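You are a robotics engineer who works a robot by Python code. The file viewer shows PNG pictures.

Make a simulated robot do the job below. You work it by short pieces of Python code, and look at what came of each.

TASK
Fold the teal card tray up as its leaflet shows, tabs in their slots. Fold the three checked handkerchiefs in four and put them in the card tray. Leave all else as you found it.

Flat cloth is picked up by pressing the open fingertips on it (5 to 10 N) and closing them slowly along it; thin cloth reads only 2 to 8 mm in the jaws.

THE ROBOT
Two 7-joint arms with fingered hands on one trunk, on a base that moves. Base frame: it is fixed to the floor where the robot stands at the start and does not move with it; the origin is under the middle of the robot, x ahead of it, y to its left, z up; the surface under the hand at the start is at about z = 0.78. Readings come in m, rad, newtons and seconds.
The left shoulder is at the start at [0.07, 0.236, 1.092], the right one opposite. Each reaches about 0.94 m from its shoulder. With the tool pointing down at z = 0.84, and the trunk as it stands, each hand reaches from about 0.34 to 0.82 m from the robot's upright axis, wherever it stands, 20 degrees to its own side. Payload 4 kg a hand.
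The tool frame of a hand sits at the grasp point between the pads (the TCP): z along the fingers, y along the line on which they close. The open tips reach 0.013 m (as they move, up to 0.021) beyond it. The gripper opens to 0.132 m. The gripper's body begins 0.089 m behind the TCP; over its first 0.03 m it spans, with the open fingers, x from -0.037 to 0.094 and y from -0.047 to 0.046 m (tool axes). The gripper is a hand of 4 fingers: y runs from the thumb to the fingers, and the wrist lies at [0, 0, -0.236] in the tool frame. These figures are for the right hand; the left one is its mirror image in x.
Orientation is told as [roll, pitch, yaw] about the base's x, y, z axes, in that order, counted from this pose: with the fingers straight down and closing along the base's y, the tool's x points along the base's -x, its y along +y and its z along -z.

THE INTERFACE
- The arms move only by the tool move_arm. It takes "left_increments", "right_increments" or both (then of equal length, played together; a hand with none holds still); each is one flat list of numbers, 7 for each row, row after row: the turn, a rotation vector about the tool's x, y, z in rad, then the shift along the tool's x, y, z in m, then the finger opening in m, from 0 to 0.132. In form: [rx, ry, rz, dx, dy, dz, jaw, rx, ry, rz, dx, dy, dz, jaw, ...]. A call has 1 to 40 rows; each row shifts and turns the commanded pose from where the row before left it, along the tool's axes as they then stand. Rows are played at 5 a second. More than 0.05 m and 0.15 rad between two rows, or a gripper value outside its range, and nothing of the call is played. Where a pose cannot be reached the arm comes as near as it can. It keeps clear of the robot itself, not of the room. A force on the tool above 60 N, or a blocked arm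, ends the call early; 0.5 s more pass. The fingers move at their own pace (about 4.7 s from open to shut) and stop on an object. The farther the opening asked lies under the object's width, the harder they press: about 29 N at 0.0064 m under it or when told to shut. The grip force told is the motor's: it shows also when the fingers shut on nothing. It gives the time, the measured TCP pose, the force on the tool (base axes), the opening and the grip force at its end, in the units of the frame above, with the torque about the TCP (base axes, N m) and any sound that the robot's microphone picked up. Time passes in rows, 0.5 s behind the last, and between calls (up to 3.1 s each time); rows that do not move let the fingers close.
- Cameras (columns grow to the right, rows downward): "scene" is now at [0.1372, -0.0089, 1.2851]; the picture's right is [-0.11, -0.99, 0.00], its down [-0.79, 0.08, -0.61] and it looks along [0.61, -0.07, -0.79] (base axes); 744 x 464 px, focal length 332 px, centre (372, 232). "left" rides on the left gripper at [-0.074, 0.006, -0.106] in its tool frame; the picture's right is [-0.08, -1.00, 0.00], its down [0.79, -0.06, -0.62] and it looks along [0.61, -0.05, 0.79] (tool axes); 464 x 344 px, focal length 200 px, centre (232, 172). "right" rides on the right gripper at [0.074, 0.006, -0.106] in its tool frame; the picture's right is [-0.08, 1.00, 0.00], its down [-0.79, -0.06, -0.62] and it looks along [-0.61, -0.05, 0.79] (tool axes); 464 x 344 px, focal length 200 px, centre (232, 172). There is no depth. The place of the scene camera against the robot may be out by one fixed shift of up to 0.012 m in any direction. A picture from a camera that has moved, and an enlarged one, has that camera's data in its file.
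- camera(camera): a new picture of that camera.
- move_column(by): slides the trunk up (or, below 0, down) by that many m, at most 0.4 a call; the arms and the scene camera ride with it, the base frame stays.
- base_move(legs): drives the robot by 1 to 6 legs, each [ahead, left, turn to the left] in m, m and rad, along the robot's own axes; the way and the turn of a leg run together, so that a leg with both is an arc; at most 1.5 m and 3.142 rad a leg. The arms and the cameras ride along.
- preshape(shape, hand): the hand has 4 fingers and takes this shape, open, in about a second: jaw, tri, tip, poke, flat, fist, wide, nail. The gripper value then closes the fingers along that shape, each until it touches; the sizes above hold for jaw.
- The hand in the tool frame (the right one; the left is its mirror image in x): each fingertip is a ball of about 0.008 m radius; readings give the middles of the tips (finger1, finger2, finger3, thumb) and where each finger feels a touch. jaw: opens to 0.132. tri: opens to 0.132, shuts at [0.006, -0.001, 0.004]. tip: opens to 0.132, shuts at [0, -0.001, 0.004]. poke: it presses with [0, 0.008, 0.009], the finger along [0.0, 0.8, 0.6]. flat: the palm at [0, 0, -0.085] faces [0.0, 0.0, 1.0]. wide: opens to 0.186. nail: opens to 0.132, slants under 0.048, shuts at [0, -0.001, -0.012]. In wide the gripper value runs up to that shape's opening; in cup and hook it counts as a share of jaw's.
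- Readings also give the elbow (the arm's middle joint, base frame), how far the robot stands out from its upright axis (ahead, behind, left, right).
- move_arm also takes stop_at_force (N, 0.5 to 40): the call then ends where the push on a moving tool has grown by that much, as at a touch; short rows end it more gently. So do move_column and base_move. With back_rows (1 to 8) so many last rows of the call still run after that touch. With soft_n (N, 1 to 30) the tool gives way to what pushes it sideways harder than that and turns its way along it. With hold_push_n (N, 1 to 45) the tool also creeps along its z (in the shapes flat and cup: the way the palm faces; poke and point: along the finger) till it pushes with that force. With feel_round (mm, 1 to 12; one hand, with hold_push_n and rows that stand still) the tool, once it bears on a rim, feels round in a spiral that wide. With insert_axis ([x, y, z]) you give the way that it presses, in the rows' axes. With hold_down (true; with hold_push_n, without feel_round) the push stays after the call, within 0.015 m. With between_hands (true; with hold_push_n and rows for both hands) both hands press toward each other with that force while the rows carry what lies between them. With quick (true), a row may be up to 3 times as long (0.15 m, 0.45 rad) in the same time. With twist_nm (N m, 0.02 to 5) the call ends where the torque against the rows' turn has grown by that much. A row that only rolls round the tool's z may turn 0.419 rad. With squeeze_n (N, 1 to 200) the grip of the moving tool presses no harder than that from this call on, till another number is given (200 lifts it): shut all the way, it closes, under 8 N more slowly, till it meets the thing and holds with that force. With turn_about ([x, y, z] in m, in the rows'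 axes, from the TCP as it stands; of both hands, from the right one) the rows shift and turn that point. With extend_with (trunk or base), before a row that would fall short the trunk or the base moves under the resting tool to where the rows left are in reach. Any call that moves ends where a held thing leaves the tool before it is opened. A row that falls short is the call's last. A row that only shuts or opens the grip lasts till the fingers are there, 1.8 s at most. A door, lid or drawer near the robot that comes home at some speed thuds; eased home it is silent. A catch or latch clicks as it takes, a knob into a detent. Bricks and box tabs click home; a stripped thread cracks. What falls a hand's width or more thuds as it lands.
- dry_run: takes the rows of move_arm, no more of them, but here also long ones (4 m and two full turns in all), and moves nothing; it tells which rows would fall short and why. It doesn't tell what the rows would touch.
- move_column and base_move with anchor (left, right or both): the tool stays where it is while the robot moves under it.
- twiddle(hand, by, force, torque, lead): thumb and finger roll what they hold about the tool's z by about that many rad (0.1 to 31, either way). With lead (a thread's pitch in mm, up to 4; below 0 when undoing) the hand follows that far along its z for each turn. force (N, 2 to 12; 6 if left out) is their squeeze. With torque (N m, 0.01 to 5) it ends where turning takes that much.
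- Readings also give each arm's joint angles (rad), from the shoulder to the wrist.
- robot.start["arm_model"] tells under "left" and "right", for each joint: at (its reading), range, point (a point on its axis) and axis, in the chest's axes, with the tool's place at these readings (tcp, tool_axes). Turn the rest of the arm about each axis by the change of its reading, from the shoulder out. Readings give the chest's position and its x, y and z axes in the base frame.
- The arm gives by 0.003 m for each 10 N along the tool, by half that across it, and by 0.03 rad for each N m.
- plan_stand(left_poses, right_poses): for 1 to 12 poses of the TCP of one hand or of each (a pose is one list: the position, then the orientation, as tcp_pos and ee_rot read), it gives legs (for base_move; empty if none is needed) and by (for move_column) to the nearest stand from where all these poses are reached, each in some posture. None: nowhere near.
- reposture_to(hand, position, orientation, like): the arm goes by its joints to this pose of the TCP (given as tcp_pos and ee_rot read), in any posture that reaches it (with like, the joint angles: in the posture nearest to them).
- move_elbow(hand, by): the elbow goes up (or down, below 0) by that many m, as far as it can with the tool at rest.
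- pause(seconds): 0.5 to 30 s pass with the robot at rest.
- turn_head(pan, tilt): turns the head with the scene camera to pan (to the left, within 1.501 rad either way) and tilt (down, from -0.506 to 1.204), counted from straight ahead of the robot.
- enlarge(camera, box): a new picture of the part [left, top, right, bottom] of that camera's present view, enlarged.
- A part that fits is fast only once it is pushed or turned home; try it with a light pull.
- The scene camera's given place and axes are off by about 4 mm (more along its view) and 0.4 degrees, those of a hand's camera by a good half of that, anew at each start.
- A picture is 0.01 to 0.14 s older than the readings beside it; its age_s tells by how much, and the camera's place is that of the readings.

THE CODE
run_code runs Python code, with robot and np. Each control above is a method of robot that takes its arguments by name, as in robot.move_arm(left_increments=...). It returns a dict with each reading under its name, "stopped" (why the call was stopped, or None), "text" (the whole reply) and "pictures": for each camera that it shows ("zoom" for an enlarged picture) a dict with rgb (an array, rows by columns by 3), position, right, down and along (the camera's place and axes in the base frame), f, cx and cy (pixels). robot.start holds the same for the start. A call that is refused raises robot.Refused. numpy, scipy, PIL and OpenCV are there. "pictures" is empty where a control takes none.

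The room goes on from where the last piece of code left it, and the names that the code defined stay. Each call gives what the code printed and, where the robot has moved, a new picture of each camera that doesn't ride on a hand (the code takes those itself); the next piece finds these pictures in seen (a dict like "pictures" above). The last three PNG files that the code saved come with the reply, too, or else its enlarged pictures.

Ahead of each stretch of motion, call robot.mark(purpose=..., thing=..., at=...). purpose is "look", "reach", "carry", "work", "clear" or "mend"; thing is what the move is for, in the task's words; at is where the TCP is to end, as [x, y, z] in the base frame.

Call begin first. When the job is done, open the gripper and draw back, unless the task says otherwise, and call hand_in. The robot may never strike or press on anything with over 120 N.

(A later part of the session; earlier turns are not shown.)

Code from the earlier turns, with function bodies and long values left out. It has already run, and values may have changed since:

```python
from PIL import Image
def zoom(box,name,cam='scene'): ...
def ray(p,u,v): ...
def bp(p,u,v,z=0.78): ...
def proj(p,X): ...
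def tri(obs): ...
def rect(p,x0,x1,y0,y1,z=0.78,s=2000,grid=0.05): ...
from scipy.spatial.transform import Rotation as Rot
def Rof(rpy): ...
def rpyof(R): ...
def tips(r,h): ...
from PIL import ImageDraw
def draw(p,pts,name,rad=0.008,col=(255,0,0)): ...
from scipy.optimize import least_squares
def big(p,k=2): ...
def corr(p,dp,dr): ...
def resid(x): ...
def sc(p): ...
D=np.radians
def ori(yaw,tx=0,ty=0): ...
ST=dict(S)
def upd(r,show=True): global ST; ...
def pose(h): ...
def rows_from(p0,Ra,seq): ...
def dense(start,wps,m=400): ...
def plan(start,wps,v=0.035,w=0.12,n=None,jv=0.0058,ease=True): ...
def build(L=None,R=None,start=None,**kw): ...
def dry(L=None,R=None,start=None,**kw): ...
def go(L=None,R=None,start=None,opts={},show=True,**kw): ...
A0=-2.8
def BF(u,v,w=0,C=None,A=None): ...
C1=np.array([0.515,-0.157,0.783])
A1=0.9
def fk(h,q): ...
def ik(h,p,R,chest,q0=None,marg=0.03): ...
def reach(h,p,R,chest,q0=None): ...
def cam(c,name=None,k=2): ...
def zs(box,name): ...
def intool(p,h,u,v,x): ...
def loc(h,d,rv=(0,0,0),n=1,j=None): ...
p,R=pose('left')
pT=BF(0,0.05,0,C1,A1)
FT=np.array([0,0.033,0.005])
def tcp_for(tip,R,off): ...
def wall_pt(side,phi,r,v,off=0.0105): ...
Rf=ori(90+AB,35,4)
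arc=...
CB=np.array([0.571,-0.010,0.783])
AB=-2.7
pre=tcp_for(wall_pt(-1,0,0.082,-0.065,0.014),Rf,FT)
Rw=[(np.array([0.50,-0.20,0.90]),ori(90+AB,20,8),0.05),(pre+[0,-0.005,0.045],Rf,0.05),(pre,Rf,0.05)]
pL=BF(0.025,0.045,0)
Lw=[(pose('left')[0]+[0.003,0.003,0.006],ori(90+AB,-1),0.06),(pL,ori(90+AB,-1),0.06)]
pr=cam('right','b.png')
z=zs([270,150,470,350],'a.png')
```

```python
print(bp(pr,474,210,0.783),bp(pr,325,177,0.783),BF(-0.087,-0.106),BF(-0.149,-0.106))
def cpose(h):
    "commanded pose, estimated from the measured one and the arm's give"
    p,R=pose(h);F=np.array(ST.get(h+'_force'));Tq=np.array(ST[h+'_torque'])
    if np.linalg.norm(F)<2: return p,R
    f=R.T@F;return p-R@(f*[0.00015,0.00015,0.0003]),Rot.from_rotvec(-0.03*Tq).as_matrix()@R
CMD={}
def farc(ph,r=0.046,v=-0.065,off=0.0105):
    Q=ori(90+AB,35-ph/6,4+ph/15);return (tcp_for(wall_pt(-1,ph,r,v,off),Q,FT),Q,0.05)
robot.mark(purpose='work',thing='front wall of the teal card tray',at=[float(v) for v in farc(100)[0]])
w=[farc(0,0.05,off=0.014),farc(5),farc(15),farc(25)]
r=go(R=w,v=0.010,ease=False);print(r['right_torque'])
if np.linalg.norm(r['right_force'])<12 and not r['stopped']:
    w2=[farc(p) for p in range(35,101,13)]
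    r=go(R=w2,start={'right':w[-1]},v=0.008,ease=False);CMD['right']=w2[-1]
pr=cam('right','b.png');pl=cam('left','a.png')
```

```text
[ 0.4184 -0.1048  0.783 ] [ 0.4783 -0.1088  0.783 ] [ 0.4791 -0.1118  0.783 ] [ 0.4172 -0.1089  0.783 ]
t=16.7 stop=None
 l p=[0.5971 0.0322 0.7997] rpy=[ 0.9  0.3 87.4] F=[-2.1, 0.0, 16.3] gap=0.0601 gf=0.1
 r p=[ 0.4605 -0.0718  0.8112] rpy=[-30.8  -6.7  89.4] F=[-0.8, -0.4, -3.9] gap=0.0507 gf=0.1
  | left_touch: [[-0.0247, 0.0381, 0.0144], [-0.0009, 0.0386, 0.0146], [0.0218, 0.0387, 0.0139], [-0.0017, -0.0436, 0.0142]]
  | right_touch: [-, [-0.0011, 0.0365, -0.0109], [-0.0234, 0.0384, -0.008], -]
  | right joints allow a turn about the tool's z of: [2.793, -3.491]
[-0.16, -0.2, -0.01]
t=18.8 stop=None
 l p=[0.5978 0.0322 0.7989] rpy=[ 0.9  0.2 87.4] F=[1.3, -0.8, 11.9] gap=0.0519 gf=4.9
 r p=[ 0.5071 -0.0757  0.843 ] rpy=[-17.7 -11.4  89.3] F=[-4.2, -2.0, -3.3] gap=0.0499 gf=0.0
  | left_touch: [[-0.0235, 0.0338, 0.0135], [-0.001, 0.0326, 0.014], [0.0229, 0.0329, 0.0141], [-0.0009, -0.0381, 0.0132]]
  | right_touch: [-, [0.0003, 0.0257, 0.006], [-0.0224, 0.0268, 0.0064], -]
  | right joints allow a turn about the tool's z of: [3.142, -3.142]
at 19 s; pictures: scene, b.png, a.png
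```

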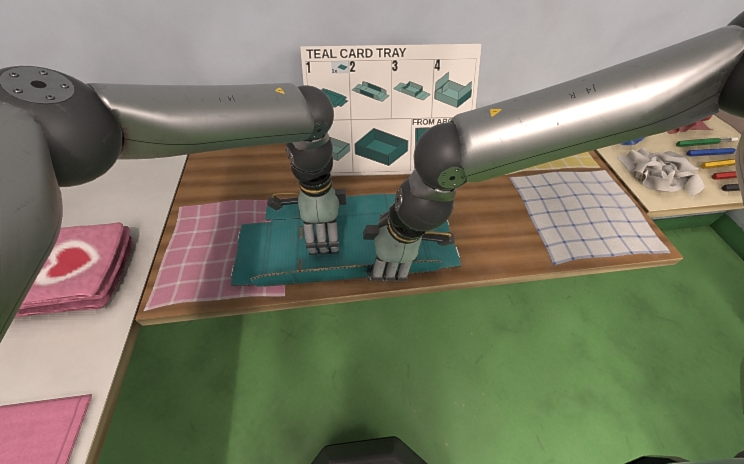

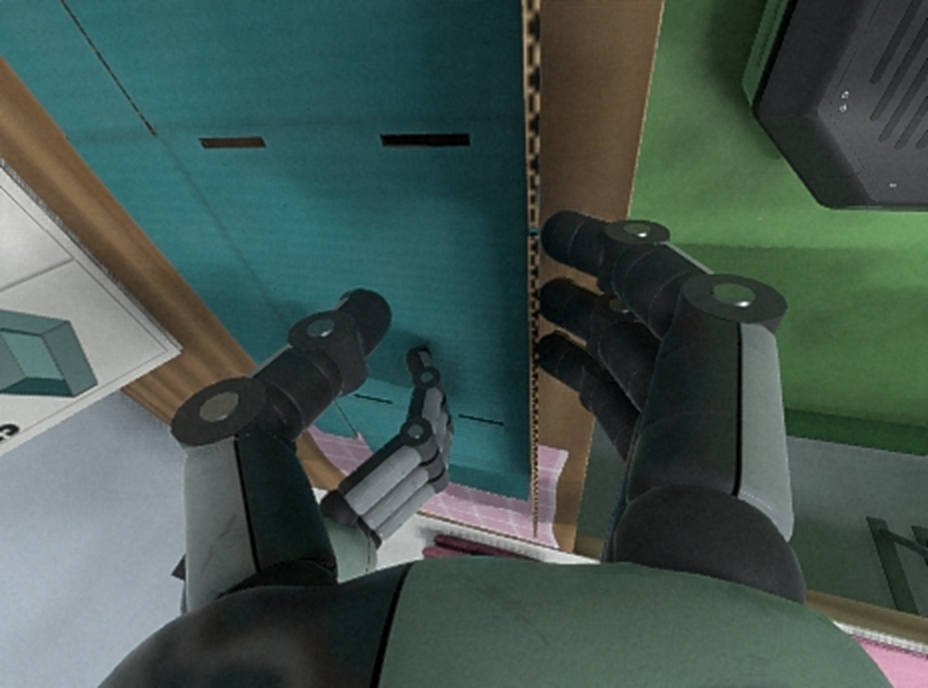

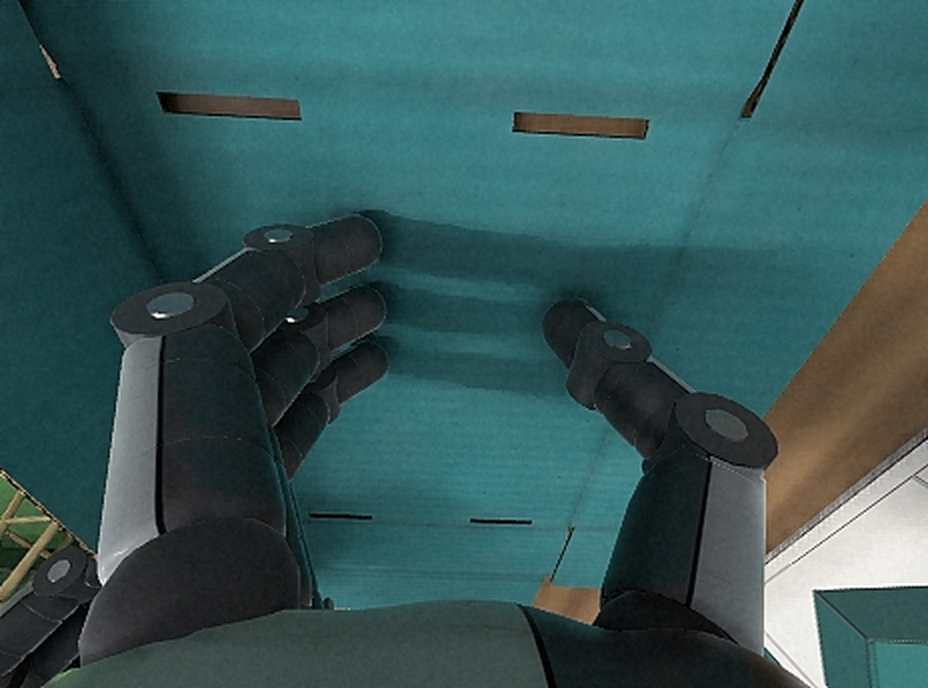

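```python
HU,HV,HW=0.0875,0.107,0.061
def model(fw=0,bw=0,ears=(0,0,0,0),ends=((0,0,0),(0,0,0)),C=None,A=None):
    "ears: FL,FR,BL,BR ; ends: left,right each (outer,ridge,inner) hinge angles"
    polys={}
    W=lambda q:BF(q[0],q[1],q[2],C,A)
    polys['base']=[(-HU,-HV,0),(HU,-HV,0),(HU,HV,0),(-HU,HV,0)]
    for sv in(1,-1):
        for su in(1,-1): polys['slot%d%d'%(su,sv)]=[(su*0.029,sv*0.0995,0),(su*0.064,sv*0.0995,0),(su*0.064,sv*0.104,0),(su*0.029,sv*0.104,0)]
    for su,ph,ee,nm in((-1,fw,ears[:2],'F'),(1,bw,ears[2:],'B')):
        a=D(ph);d=np.array([su*np.cos(a),0,np.sin(a)]);n=np.array([-su*np.sin(a),0,np.cos(a)]);o=np.array([su*HU,0,0]);ev=np.array([0,1.,0])
        polys[nm]=[o-ev*HV,o+ev*HV,o+ev*HV+d*HW,o-ev*HV+d*HW]
        for sv,e,n2 in((1,ee[0],'L'),(-1,ee[1],'R')):
            t=sv*ev*np.cos(D(e))+n*np.sin(D(e));b=o+sv*ev*HV
            polys[nm+n2]=[b+d*0.002,b+d*0.002+t*0.079,b+d*0.006+t*0.083,b+d*0.046+t*0.083,b+d*0.058+t*0.058,b+d*0.058]
    for sv,an,nm in((1,ends[0],'EL'),(-1,ends[1],'ER')):
        o=np.array([0,sv*HV,0.]);a=0;eu=np.array([1.,0,0])
        for k,(da,l,w0,w1) in enumerate(zip(an,(0.063,0.008,0.061),(0.088,0.086,0.084),(0.088,0.086,0.081))):
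            a+=D(da);o2=o+l*np.array([0,sv*np.cos(a),np.sin(a)]);polys[nm+str(k)]=[o-eu*w0,o+eu*w0,o2+eu*w1,o2-eu*w1];o=o2
    return {k:np.array([W(q) for q in v]) for k,v in polys.items()}
def overlay(p,polys,name,col=(255,60,0)):
    im=Image.fromarray(p['rgb']);d=ImageDraw.Draw(im)
    for k,P in polys.items():
        for a,b in zip(P,np.roll(P,-1,0)):
            pts=[a+(b-a)*t for t in np.linspace(0,1,12)];pts=[tuple(proj(p,X)) for X in pts if (X-p['position'])@p['along']>0.02]
            if len(pts)>1: d.line(pts,fill=col)
    im.save(name)
z=zs([220,180,480,320],'a.png')
M=model(fw=100)
overlay(z,M,'a.png');overlay(pr,M,'b.png');overlay(pl,M,'c.png')
print(pr['position'],BF(-HU,-0.15))
```

```text
[ 0.4679 -0.1671  0.9264] [ 0.4765 -0.1557  0.783 ]
at 19 s; pictures: a.png, b.png, c.png
```

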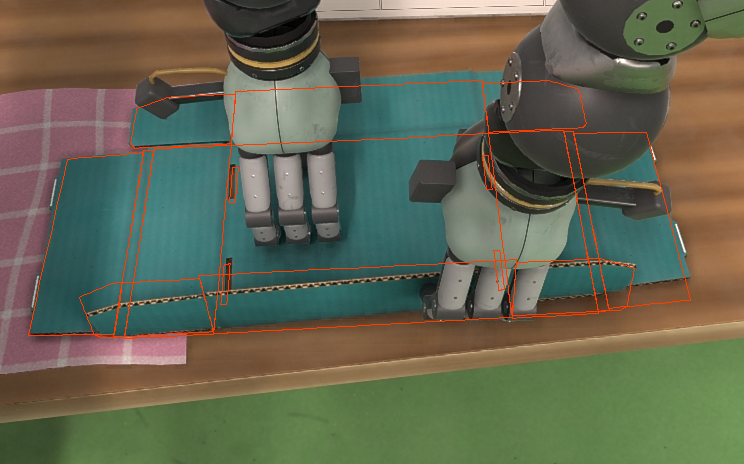

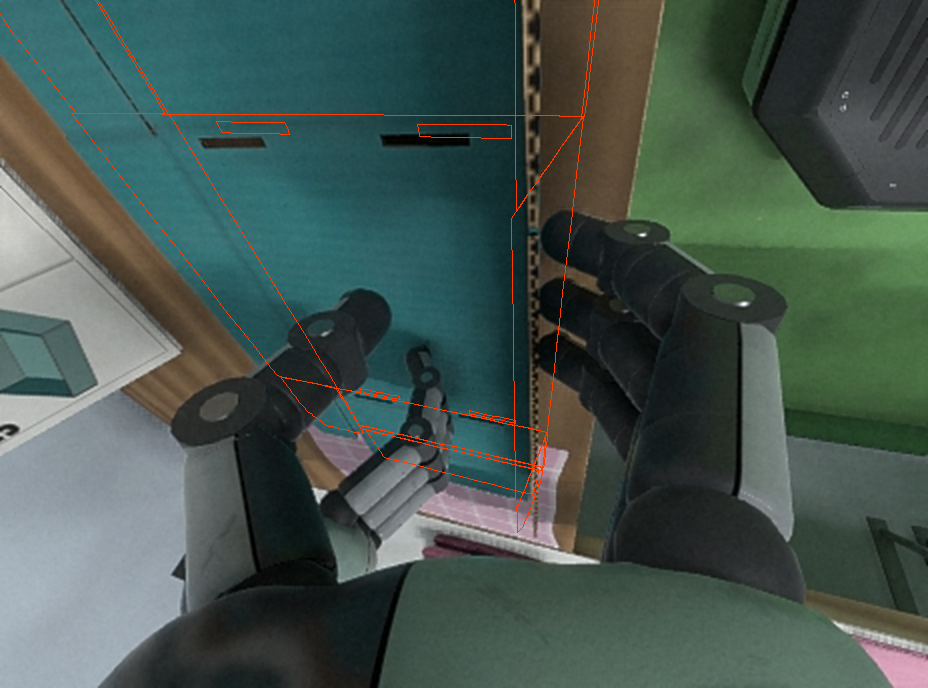

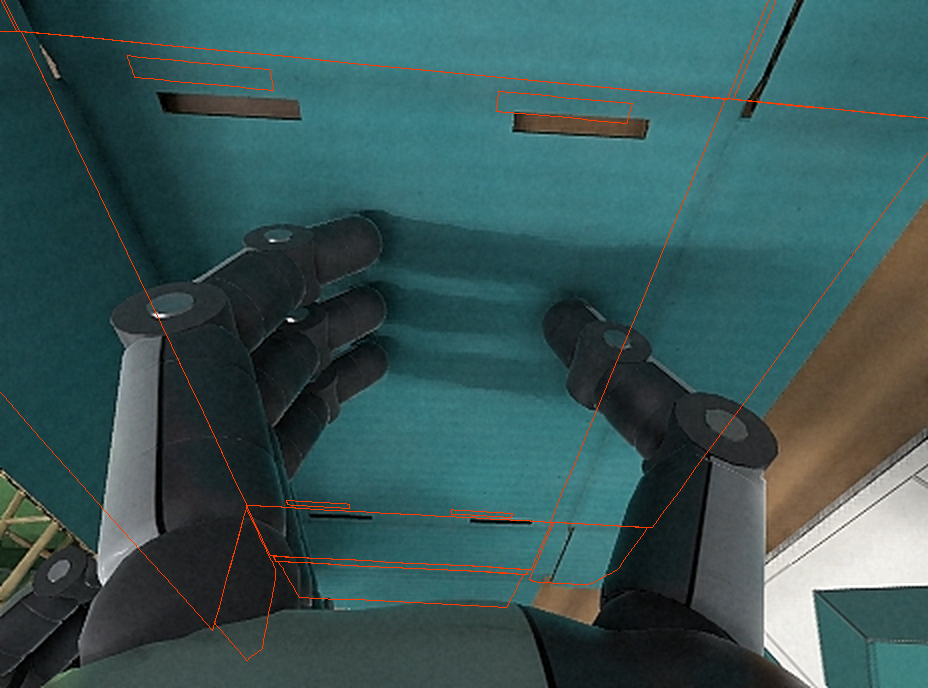

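```python
def fitpose(obs,z=0.783):
    "obs: (pic,u,v,(bu,bv))"
    X=np.array([bp(p,u,v,z)[:2] for p,u,v,_ in obs]);B=np.array([o[3] for o in obs])
    def f(x):
        c,s=np.cos(D(x[2])),np.sin(D(x[2]));return (B@np.array([[c,s],[-s,c]])+x[:2]-X).ravel()
    s=least_squares(f,[CB[0],CB[1],AB]);print('fit',s.x,'res mm',(s.fun*1000).round(1));return np.array([s.x[0],s.x[1],0.783]),s.x[2]
oR=[(pr,469,140,(-0.064,-0.1018)),(pr,382,140,(-0.029,-0.1018)),(pr,265,143,(0.029,-0.1018)),(pr,200,142,(0.064,-0.1018))]
oL=[(pl,160,101,(-0.064,0.1018)),(pl,300,110,(-0.029,0.1018)),(pl,513,122,(0.029,0.1018)),(pl,648,128,(0.064,0.1018))]
fitpose(oL);fitpose(oL+oR);CB,AB=fitpose(oR)
tp=tips(ST,'right')[1];print(tp,tp-BF(-HU,-0.065))
```

```text
fit [ 0.5793 -0.0155 -0.854 ] res mm [ 0.9 -0.2 -0.7  0.1  0.6  0.2 -0.8 -0.2]
fit [ 0.5814 -0.0106  0.0737] res mm [ 1.3  3.7 -0.3  4.6  1.   5.5 -0.3  5.8 -0.7 -6.2 -1.1 -5.2  0.5 -4.8
 -0.4 -3.4]
fit [ 0.5838 -0.0058 -1.0236] res mm [-0.3 -0.1 -0.6  0.3  0.9 -0.5  0.   0.3]
[ 0.4774 -0.0724  0.8291] [-0.0178 -0.0033  0.0461]
at 19 s; pictures: none, as the robot has not moved
```

```python
r=upd(robot.move_arm(left_increments=loc('left',[0,0,0],n=5),hold_push_n=26,hold_down=True))
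def farc(ph,r=0.048,v=-0.06,off=0.0105):
    Q=ori(90+AB,18,10);return (tcp_for(wall_pt(-1,ph,r,v,off),Q,FT),Q,0.05)
w=[farc(p) for p in (92,104,116)]
r=go(R=w,start={'right':CMD['right']},v=0.007,ease=False);CMD['right']=w[-1]
pr=cam('right','b.png');pl=cam('left');overlay(pr,model(fw=115),'b.png')
```

```text
t=20.3 stop=None
 l p=[0.5986 0.0321 0.798 ] rpy=[ 0.9  0.2 87.4] F=[0.9, 0.0, 25.5] gap=0.0530 gf=0.9
 r p=[ 0.5066 -0.0749  0.8436] rpy=[-17.8 -11.5  89.2] F=[-3.6, -1.3, -2.6] gap=0.0500 gf=0.1
  | left_touch: [[-0.0235, 0.0346, 0.0145], [-0.0011, 0.0341, 0.0144], [0.0217, 0.0354, 0.0143], [-0.0013, -0.0375, 0.0132]]
  | right_touch: [-, [0.0005, 0.0257, 0.0052], [-0.0234, 0.0258, 0.0057], -]
  | left joints allow a turn about the tool's z of: [2.793, -3.665]
t=21.8 stop=None
 l p=[0.5987 0.0321 0.798 ] rpy=[ 0.9  0.2 87.4] F=[0.3, -0.1, 25.2] gap=0.0530 gf=0.7
 r p=[ 0.5348 -0.0677  0.8449] rpy=[-17.7 -10.4  90.6] F=[-5.2, -1.9, -0.5] gap=0.0507 gf=0.0
  | left_touch: [[-0.0237, 0.0348, 0.0139], [-0.0004, 0.0356, 0.0137], [0.0221, 0.0356, 0.0134], [-0.0012, -0.0368, 0.013]]
  | right_touch: [[0.0236, 0.0312, 0.0092], [0.0006, 0.0291, 0.0099], [-0.0223, 0.0262, 0.0103], -]
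  | right joints allow a turn about the tool's z of: [3.316, -2.967]
at 22 s; pictures: scene, b.png
```

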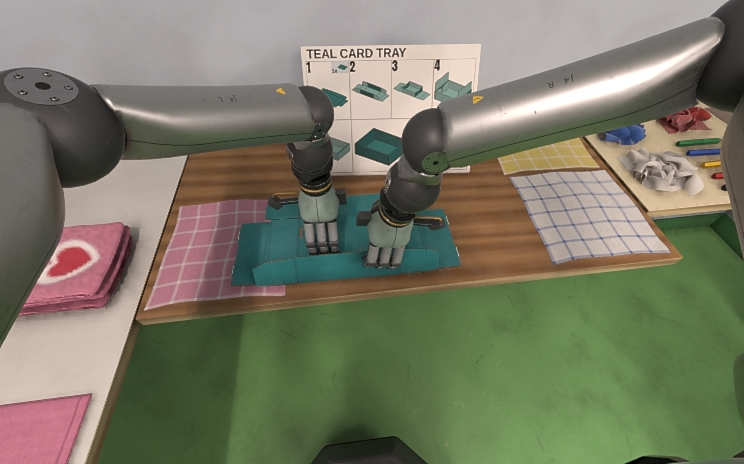

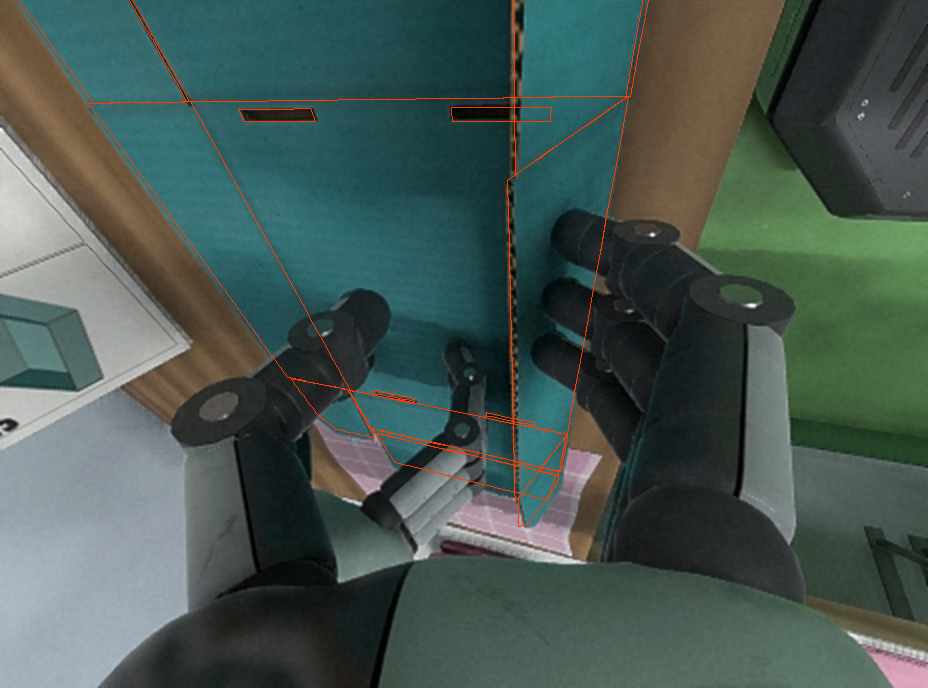

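```python
w=[farc(p) for p in (100,88,76)]
r=go(R=w,start={'right':CMD['right']},v=0.009,ease=False);CMD['right']=w[-1]
pr=cam('right','b.png');pl=cam('left');overlay(pr,model(fw=90),'b.png')
z=zs([220,180,480,320],'a.png');overlay(z,model(fw=90),'a.png')
```

```text
t=23.1 stop=None
 l p=[0.5987 0.0321 0.798 ] rpy=[ 0.9  0.2 87.4] F=[-0.4, -0.4, 25.7] gap=0.0530 gf=1.2
 r p=[ 0.5031 -0.0668  0.8414] rpy=[-17.8 -10.4  90.5] F=[-1.7, 0.1, 0.5] gap=0.0493 gf=0.1
  | left_touch: [[-0.0239, 0.0354, 0.0141], [-0.0009, 0.035, 0.0134], [0.0215, 0.0351, 0.0139], [-0.0011, -0.037, 0.0134]]
  | right_touch: [[0.023, 0.025, 0.0055], -, -, -]
  | right joints allow a turn about the tool's z of: [3.142, -3.142]
at 23 s; pictures: scene, b.png, a.png
```

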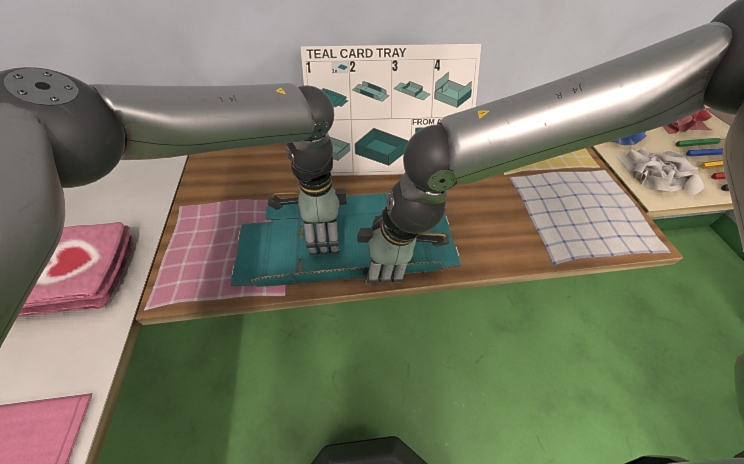

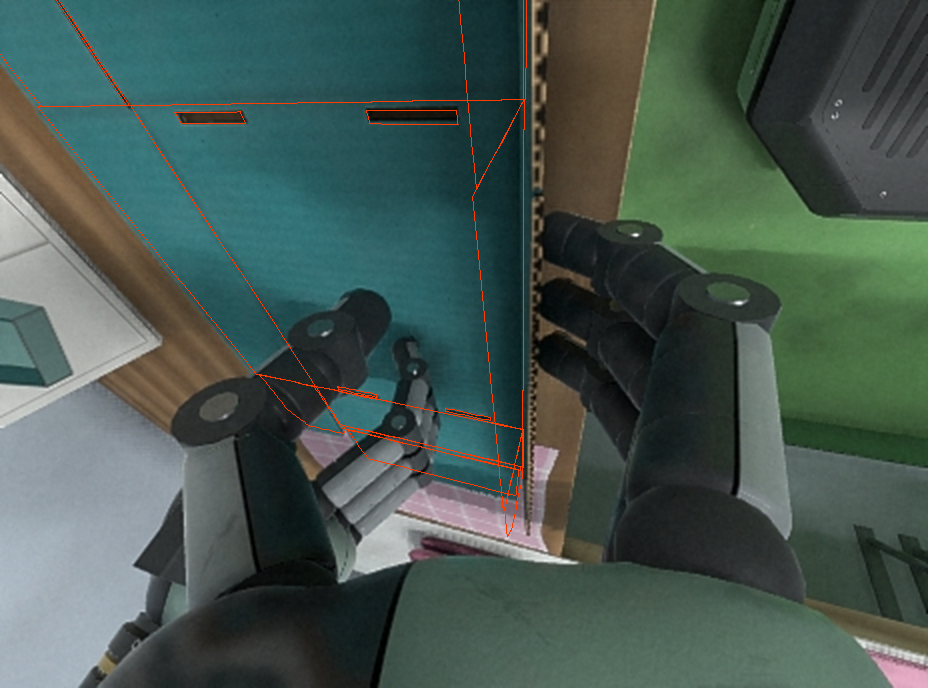

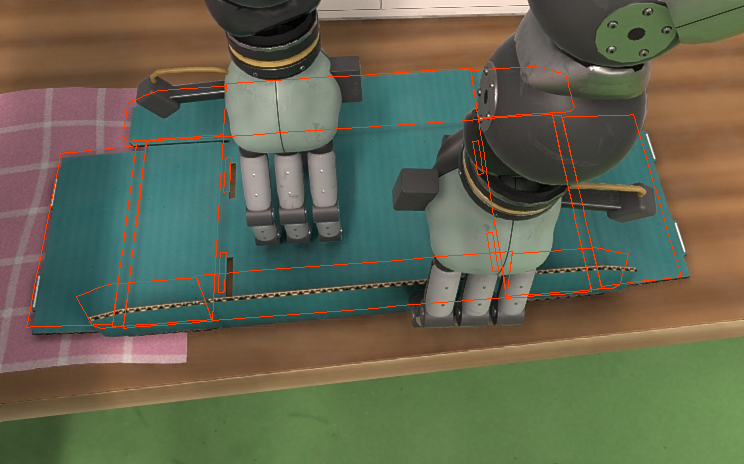

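```python
p,R=cpose('left');pL=np.array([0.617,0.028,0.8035]);QL=ori(90+AB,-0.5)
robot.mark(purpose='work',thing='front wall of the teal card tray',at=[float(v) for v in farc(135)[0]])
r=go(L=[(np.array([p[0]+0.002,p[1],0.804]),QL,0.056),(pL,QL,0.056)],start={'left':(p,R,0.056)},v=0.012,ease=False)
def hold(h,f=24,dz=-0.004,n=5):
    return upd(robot.move_arm(**{h+'_increments':loc(h,[0,0,dz],n=1)+loc(h,[0,0,0],n=n)},hold_push_n=f,hold_down=True))
r=hold('left')
w=[farc(p) for p in (90,105,120,135)]
r=go(R=w,start={'right':CMD['right']},v=0.008,ease=False);CMD['right']=w[-1]
pr=cam('right','b.png');pl=cam('left');overlay(pr,model(fw=135),'b.png');overlay(pl,model(fw=135),'a.png')
```

```text
t=24.4 stop=None
 l p=[0.6143 0.0287 0.7996] rpy=[ 1.   0.  88.8] F=[-0.1, -0.5, 0.0] gap=0.0560 gf=0.1
 r p=[ 0.504  -0.0669  0.8409] rpy=[-17.8 -10.4  90.5] F=[-0.6, -0.1, 0.2] gap=0.0503 gf=0.1
  | left joints allow a turn about the tool's z of: [2.793, -3.665]
t=25.7 stop=None
 l p=[0.6157 0.0285 0.7989] rpy=[ 0.6  0.  88.9] F=[-2.0, 3.4, 26.3] gap=0.0556 gf=0.1
 r p=[ 0.503  -0.0666  0.8409] rpy=[-17.9 -10.4  90.5] F=[-1.0, 0.0, 0.2] gap=0.0503 gf=0.1
  | left_touch: [[-0.0225, 0.0364, 0.0157], [0.0002, 0.0371, 0.0147], [0.0227, 0.0372, 0.0148], [0.0002, -0.0406, 0.0147]]
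  | left joints allow a turn about the tool's z of: [2.793, -3.665]
t=27.6 stop=None
 l p=[0.6149 0.0284 0.7984] rpy=[ 0.6  0.1 88.9] F=[-2.9, 1.2, 21.8] gap=0.0560 gf=0.0
 r p=[ 0.5505 -0.0673  0.8409] rpy=[-17.6 -10.4  90.4] F=[-3.8, 0.5, 4.8] gap=0.0497 gf=0.0
  | left_touch: [[-0.0225, 0.0361, 0.0137], [0.0004, 0.0358, 0.0135], [0.023, 0.036, 0.0134], [-0.0004, -0.0419, 0.0129]]
  | right_touch: [[0.0239, 0.03, 0.0102], [-0.0007, 0.0281, 0.0102], [-0.0237, 0.0259, 0.0099], -]
  | right joints allow a turn about the tool's z of: [3.316, -2.967]
at 28 s; pictures: scene, b.png, a.png
```

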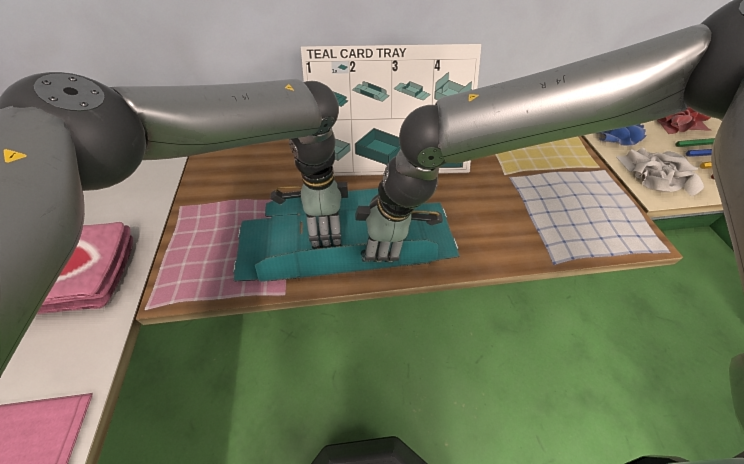

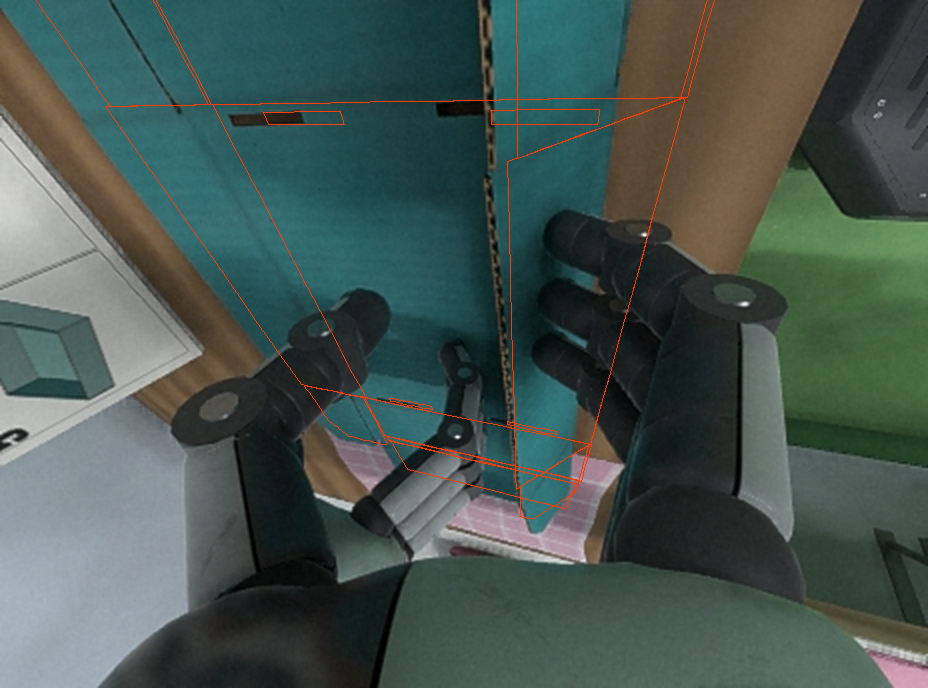

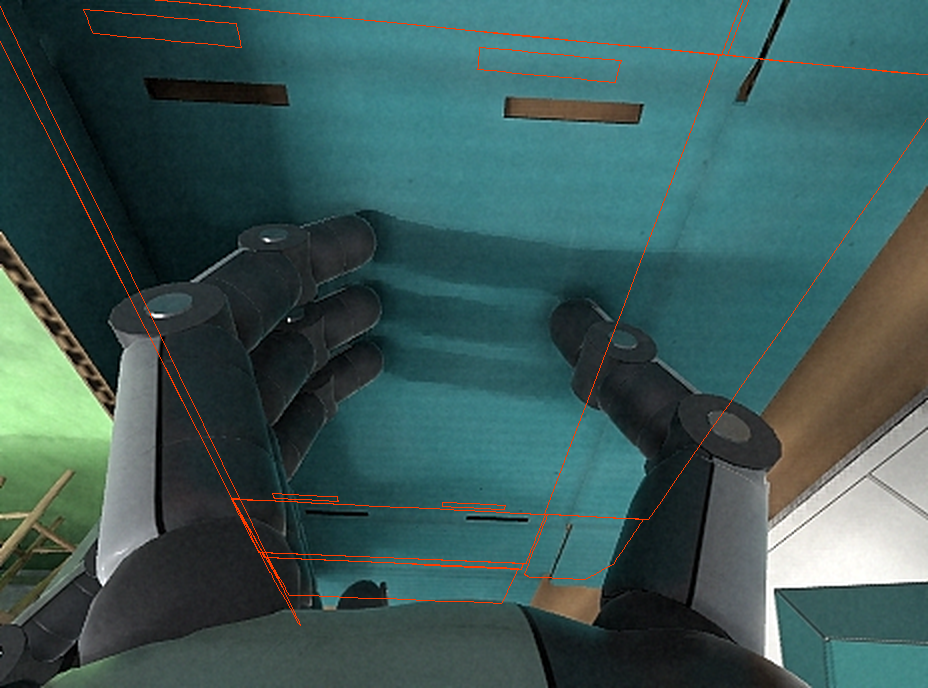

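```python
oR=[(pr,437,109,(-0.029,-0.1018)),(pr,302,119,(0.029,-0.1018)),(pr,231,121,(0.064,-0.1018))]
oL=[(pl,147,88,(-0.064,0.1018)),(pl,288,95,(-0.029,0.1018)),(pl,505,107,(0.029,0.1018)),(pl,642,113,(0.064,0.1018))]
cL,aL=fitpose(oL);cR,aR=fitpose(oR)
AB=aL;CB=cR+np.array([0,0,0]);CB[0]+= (aL-aR)*np.pi/180*(-0.1018)*1.0
print(CB,AB)
def cpose(h):
    p,R=pose(h);F=np.array(ST.get(h+'_force'));Tq=np.array(ST[h+'_torque'])
    if np.linalg.norm(F)<2: return p,R
    f=R.T@F;return p-R@(f*[0.00018,0.00018,0.00045]),Rot.from_rotvec(-0.02*Tq).as_matrix()@R
Qp=ori(90+AB,12,0)
pp=wall_pt(-1,80,0.040,-0.055,0.0015)-Qp@np.array([0,0,0.004])
print(pp,CMD['right'][0])
def mid(a,b,t): return a+(b-a)*t
w=[(mid(CMD['right'][0],pp,0.55)+[0,0,0.004],ori(90+AB,14,4),0.035),(pp,Qp,0.012)]
C1=np.array([0.516,-0.150,0.783]);A1=0.9
pp1=pp-CB;pp1=Rot.from_euler('z',D(A1-AB)).apply(pp1)+C1
pL1=BF(0.0,0.045,0,C1,A1)+[-0.004,-0.008,0];pL1[2]=0.806
dry([(pose('left')[0]+[0,0,0.03],ori(110),0.06),(pL1+[0,0,0.02],ori(180+A1),0.08),(pL1,ori(180+A1),0.08)],w+[(pp1,ori(90+A1,12,0),0.0)])
```

```text
fit [ 0.5957 -0.0165  0.8938] res mm [ 0.3  0.  -0.7 -0.1  0.8  0.2 -0.4 -0.1]
fit [ 0.5981 -0.0075  1.364 ] res mm [-0.6  0.2  0.4 -0.5  0.2  0.3]
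[ 0.5989 -0.0075  0.783 ] 0.8938489622040482
[ 0.5035 -0.0639  0.8245] [ 0.5521 -0.067   0.8376]
16 rows: every row is in reach
left fingertips at the last pose, as now bent (base frame): [[0.488, -0.148, 0.79], [0.511, -0.147, 0.79], [0.534, -0.147, 0.79], [0.51, -0.074, 0.792]]
right fingertips at the last pose, as now bent (base frame): [[0.391, -0.231, 0.809], [0.392, -0.208, 0.809], [0.393, -0.185, 0.809], [0.457, -0.207, 0.825]]
at 28 s; pictures: scene
```

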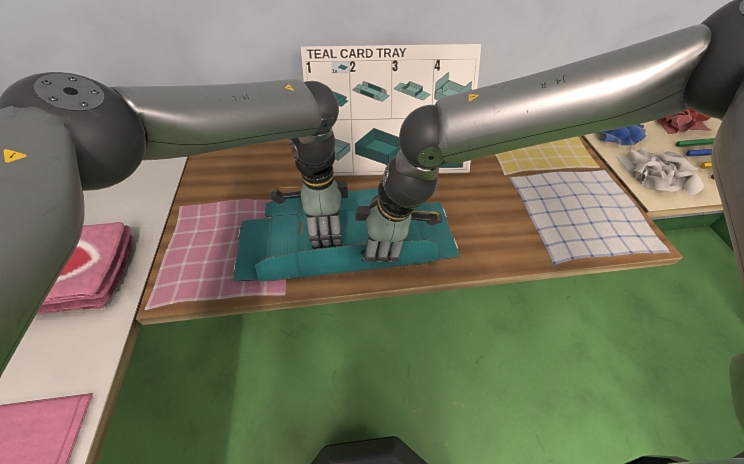

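```python
Qp=ori(90+AB,12,10)
pp=wall_pt(-1,80,0.040,-0.062,0.0015)-Qp@np.array([0,0,0.004])
robot.mark(purpose='reach',thing='front wall of the teal card tray',at=[float(v) for v in pp])
w=[(mid(CMD['right'][0],pp,0.55)+[0,0,0.002],ori(90+AB,15,10),0.033),(pp,Qp,0.012)]
r=go(R=w,start={'right':CMD['right']},v=0.009,ease=False,opts=dict(squeeze_n=10))
r=upd(robot.move_arm(right_increments=loc('right',[0,0,0],n=3,j=0.0),squeeze_n=10));CMD['right']=(pp,Qp,0.0)
pr=cam('right','b.png');overlay(pr,model(fw=80),'b.png')
```

```text
t=30.2 stop=None
 l p=[0.6151 0.0284 0.7983] rpy=[ 0.4  0.1 89. ] F=[-3.6, 1.3, 23.5] gap=0.0565 gf=0.0
 r p=[ 0.5047 -0.0719  0.8255] rpy=[-12.3 -10.1  92. ] F=[-2.5, -0.1, 0.5] gap=0.0159 gf=9.8
  | left_touch: [[-0.023, 0.0366, 0.0132], [0.0004, 0.0366, 0.0141], [0.0227, 0.036, 0.0144], [-0.0003, -0.0417, 0.0133]]
  | right_touch: [-, [0.0001, 0.0058, 0.0032], [-0.0233, 0.0072, 0.003], -]
  | right joints allow a turn about the tool's z of: [3.316, -2.967]
t=31.7 stop=None
 l p=[0.6155 0.0283 0.7993] rpy=[ 0.3  0.  89. ] F=[-2.6, 1.0, 24.6] gap=0.0551 gf=0.0
 r p=[ 0.5045 -0.0721  0.8255] rpy=[-12.3 -10.1  92.1] F=[-3.5, 0.4, 2.7] gap=0.0080 gf=9.9
  | left_touch: [[-0.0229, 0.0359, 0.015], [0.0001, 0.037, 0.0156], [0.0234, 0.0365, 0.0155], [0.0001, -0.0422, 0.0143]]
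  | right_touch: [[0.0229, 0.0032, 0.0045], [0.0, 0.0033, 0.0038], [-0.0229, 0.0039, 0.0051], [0.0003, 0.0003, 0.0012]]
  | right joints allow a turn about the tool's z of: [3.316, -2.967]
at 32 s; pictures: scene, b.png
```

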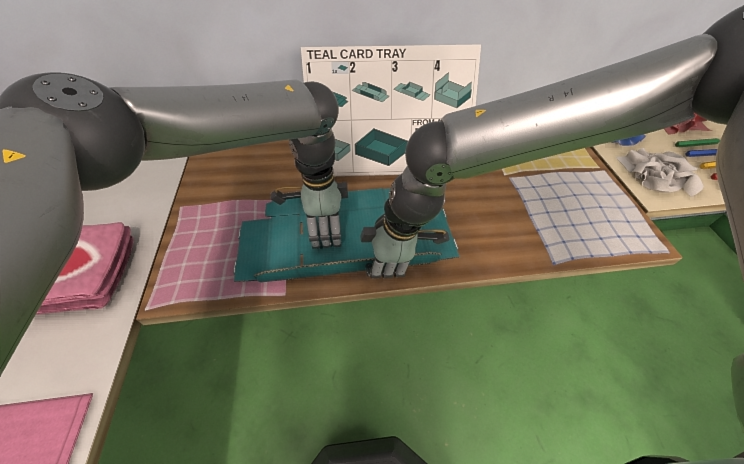

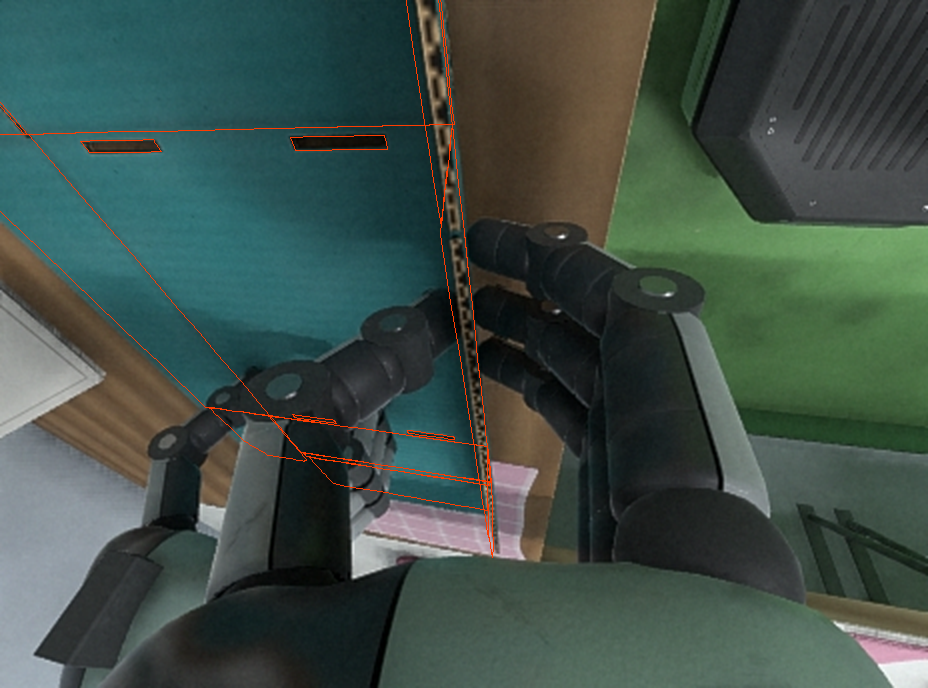

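```python
p,R=cpose('left')
pp1=Rot.from_euler('z',D(A1-AB)).apply(pp-CB)+C1+[0,0,0.0015]
robot.mark(purpose='carry',thing='teal card tray',at=[float(v) for v in pp1])
l1=(np.array([p[0],p[1],0.815]),R,0.056)
r=go(L=[l1],start={'left':(p,R,0.056)},v=0.014,ease=False,show=False)
pL1=BF(0.005,0.045,0,C1,A1)+[-0.003,-0.008,0];pL1[2]=0.812
Lw=[(mid(l1[0],pL1,0.5)+[0,0,0.012],ori(135),0.066),(pL1,ori(180+A1),0.076)]
r=go(Lw,[(pp1,ori(90+A1,12,10),0.0)],start={'left':l1,'right':CMD['right']},v=0.014)
CMD['left']=Lw[-1];CMD['right']=(pp1,ori(90+A1,12,10),0.0)
CB,AB=C1.copy(),A1
pr=cam('right','b.png');overlay(pr,model(fw=80),'b.png');pl=cam('left');overlay(pl,model(fw=80),'a.png')
```

```text
t=37.6 stop=None
 l p=[ 0.5156 -0.1125  0.8108] rpy=[  -0.1   -0.5 -179.3] F=[0.1, -0.2, 0.2] gap=0.0743 gf=0.0
 r p=[ 0.421  -0.2153  0.8248] rpy=[-12.5  -9.8  92. ] F=[-0.3, 0.1, -0.1] gap=0.0056 gf=9.5
  | right_touch: [[0.0236, 0.0029, 0.002], [-0.0005, 0.0032, 0.0028], [-0.0232, 0.0023, 0.0026], [0.0006, 0.0003, 0.003]]
  | left joints allow a turn about the tool's z of: [2.793, -1.745]
  | right joints allow a turn about the tool's z of: [3.316, -2.618]
at 38 s; pictures: scene, b.png, a.png
```

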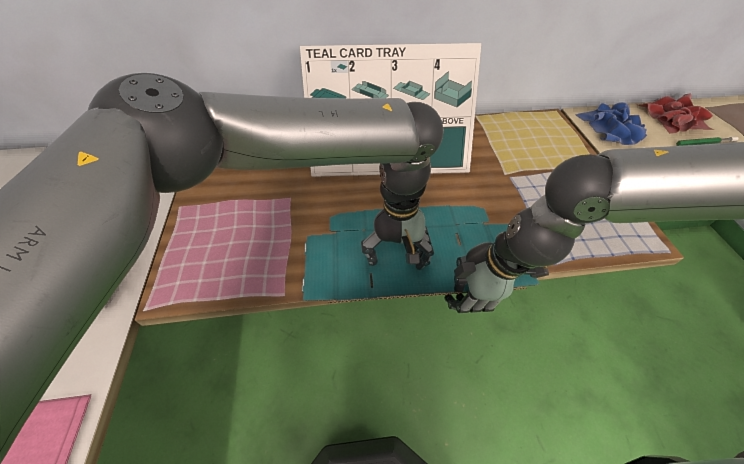

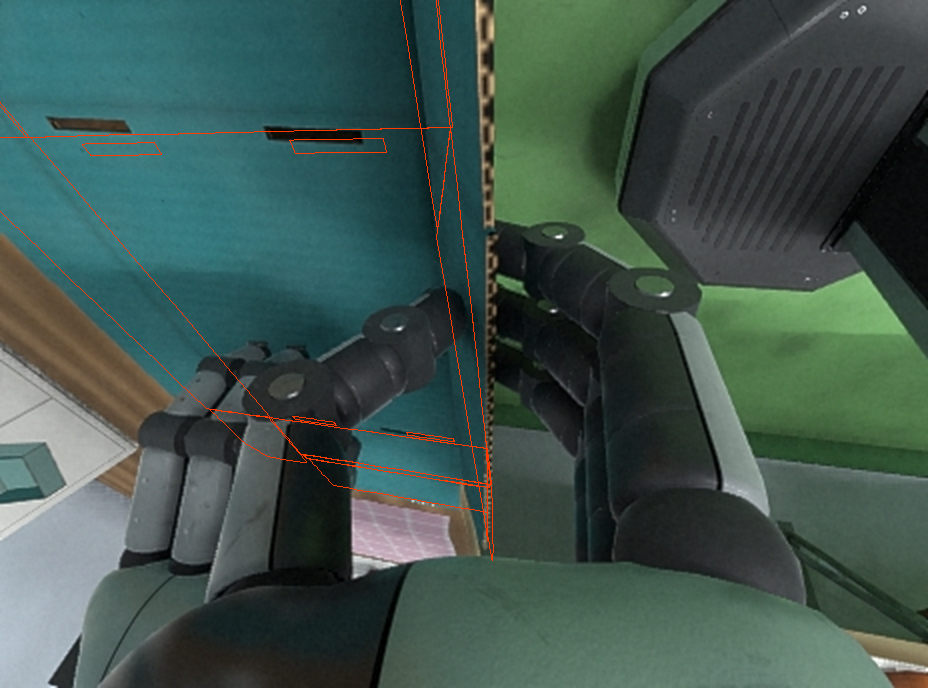

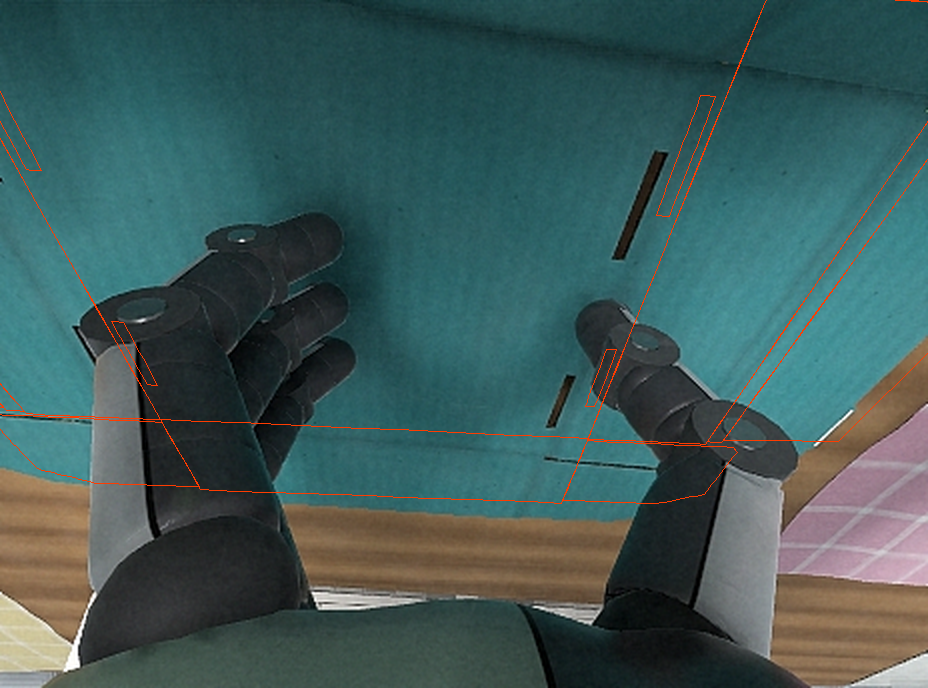

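```python
oR=[(pr,362,138,(-0.064,-0.1018)),(pr,266,133,(-0.029,-0.1018)),(pr,129,126,(0.029,-0.1018)),(pr,50,122,(0.064,-0.1018))]
oL=[(pl,661,152,(-0.064,0.1018)),(pl,618,259,(-0.029,0.1018)),(pl,570,376,(0.029,0.1018)),(pl,551,427,(0.064,0.1018))]
cL,aL=fitpose(oL);cR,aR=fitpose(oR);fitpose(oL+oR)
z=zs([290,185,560,330],'a.png')
Image.fromarray(rect(z,0.38,0.72,-0.43,0.13,z=0.783,s=2000)).save('a.png')
print(bp(pl,76,329,0.783),bp(pl,546,458,0.783))
```

```text
fit [ 0.526  -0.1618 -2.6153] res mm [ 0.8 -0.1 -0.5 -0.  -0.3  0.4 -0.1 -0.3]
fit [ 0.5299 -0.1565 -2.7198] res mm [-0.1 -0.  -0.8  0.1  0.9 -0.  -0.  -0. ]
fit [ 0.5279 -0.1591 -1.8257] res mm [ 1.2  1.7 -0.   2.3  0.2  3.5  0.4  3.3 -0.6 -3.7 -1.2 -3.1  0.4 -2.3
 -0.4 -1.7]
[ 0.5517 -0.2697  0.783 ] [ 0.6198 -0.0599  0.783 ]
at 38 s; pictures: a.png
```

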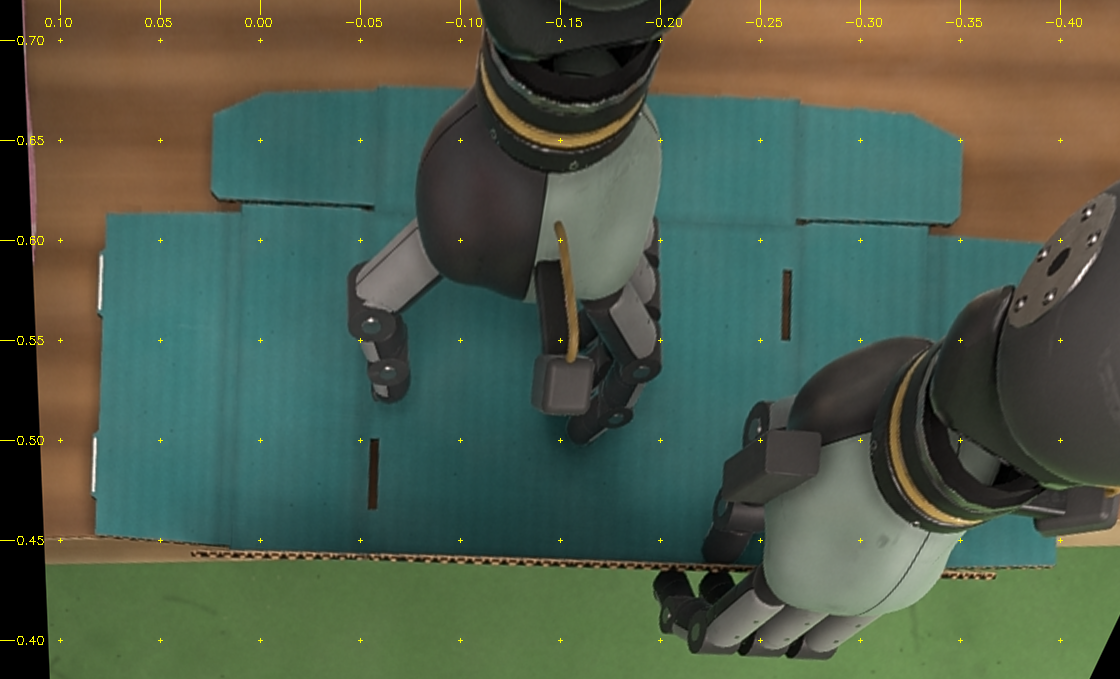

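```python
p0,Q0,_=CMD['right'];Rz=Rot.from_euler('z',D(4.0))
p1=Rz.apply(p0-cR)+cR+[-0.0145,0,0];Q1=Rz.as_matrix()@Q0
pL=np.array([0.516,-0.120,0.806])
r=go([(pL,CMD['left'][1],0.076)],[(p1,Q1,0.0)],start=CMD,v=0.006,ease=False);CMD['right']=(p1,Q1,0.0);CMD['left']=(pL,CMD['left'][1],0.076)
pr=cam('right','b.png');pl=cam('left','a.png');z=zs([290,185,560,330],'c.png')
Image.fromarray(rect(z,0.38,0.72,-0.43,0.13,z=0.783,s=2000)).save('c.png')
```

```text
t=38.7 stop=None
 l p=[ 0.5141 -0.1196  0.8043] rpy=[  -0.1   -0.5 -179.3] F=[-0.1, -0.3, 0.1] gap=0.0743 gf=0.0
 r p=[ 0.4108 -0.2227  0.8248] rpy=[-12.   -9.8  95.8] F=[-0.7, 0.3, 0.2] gap=0.0056 gf=9.8
  | right_touch: [[0.0229, 0.0034, 0.0012], [0.001, 0.003, 0.0028], [-0.0231, 0.0036, 0.003], [0.0, -0.0002, 0.003]]
  | left joints allow a turn about the tool's z of: [2.618, -1.745]
  | right joints allow a turn about the tool's z of: [3.491, -2.443]
at 39 s; pictures: scene, b.png, a.png, c.png
```

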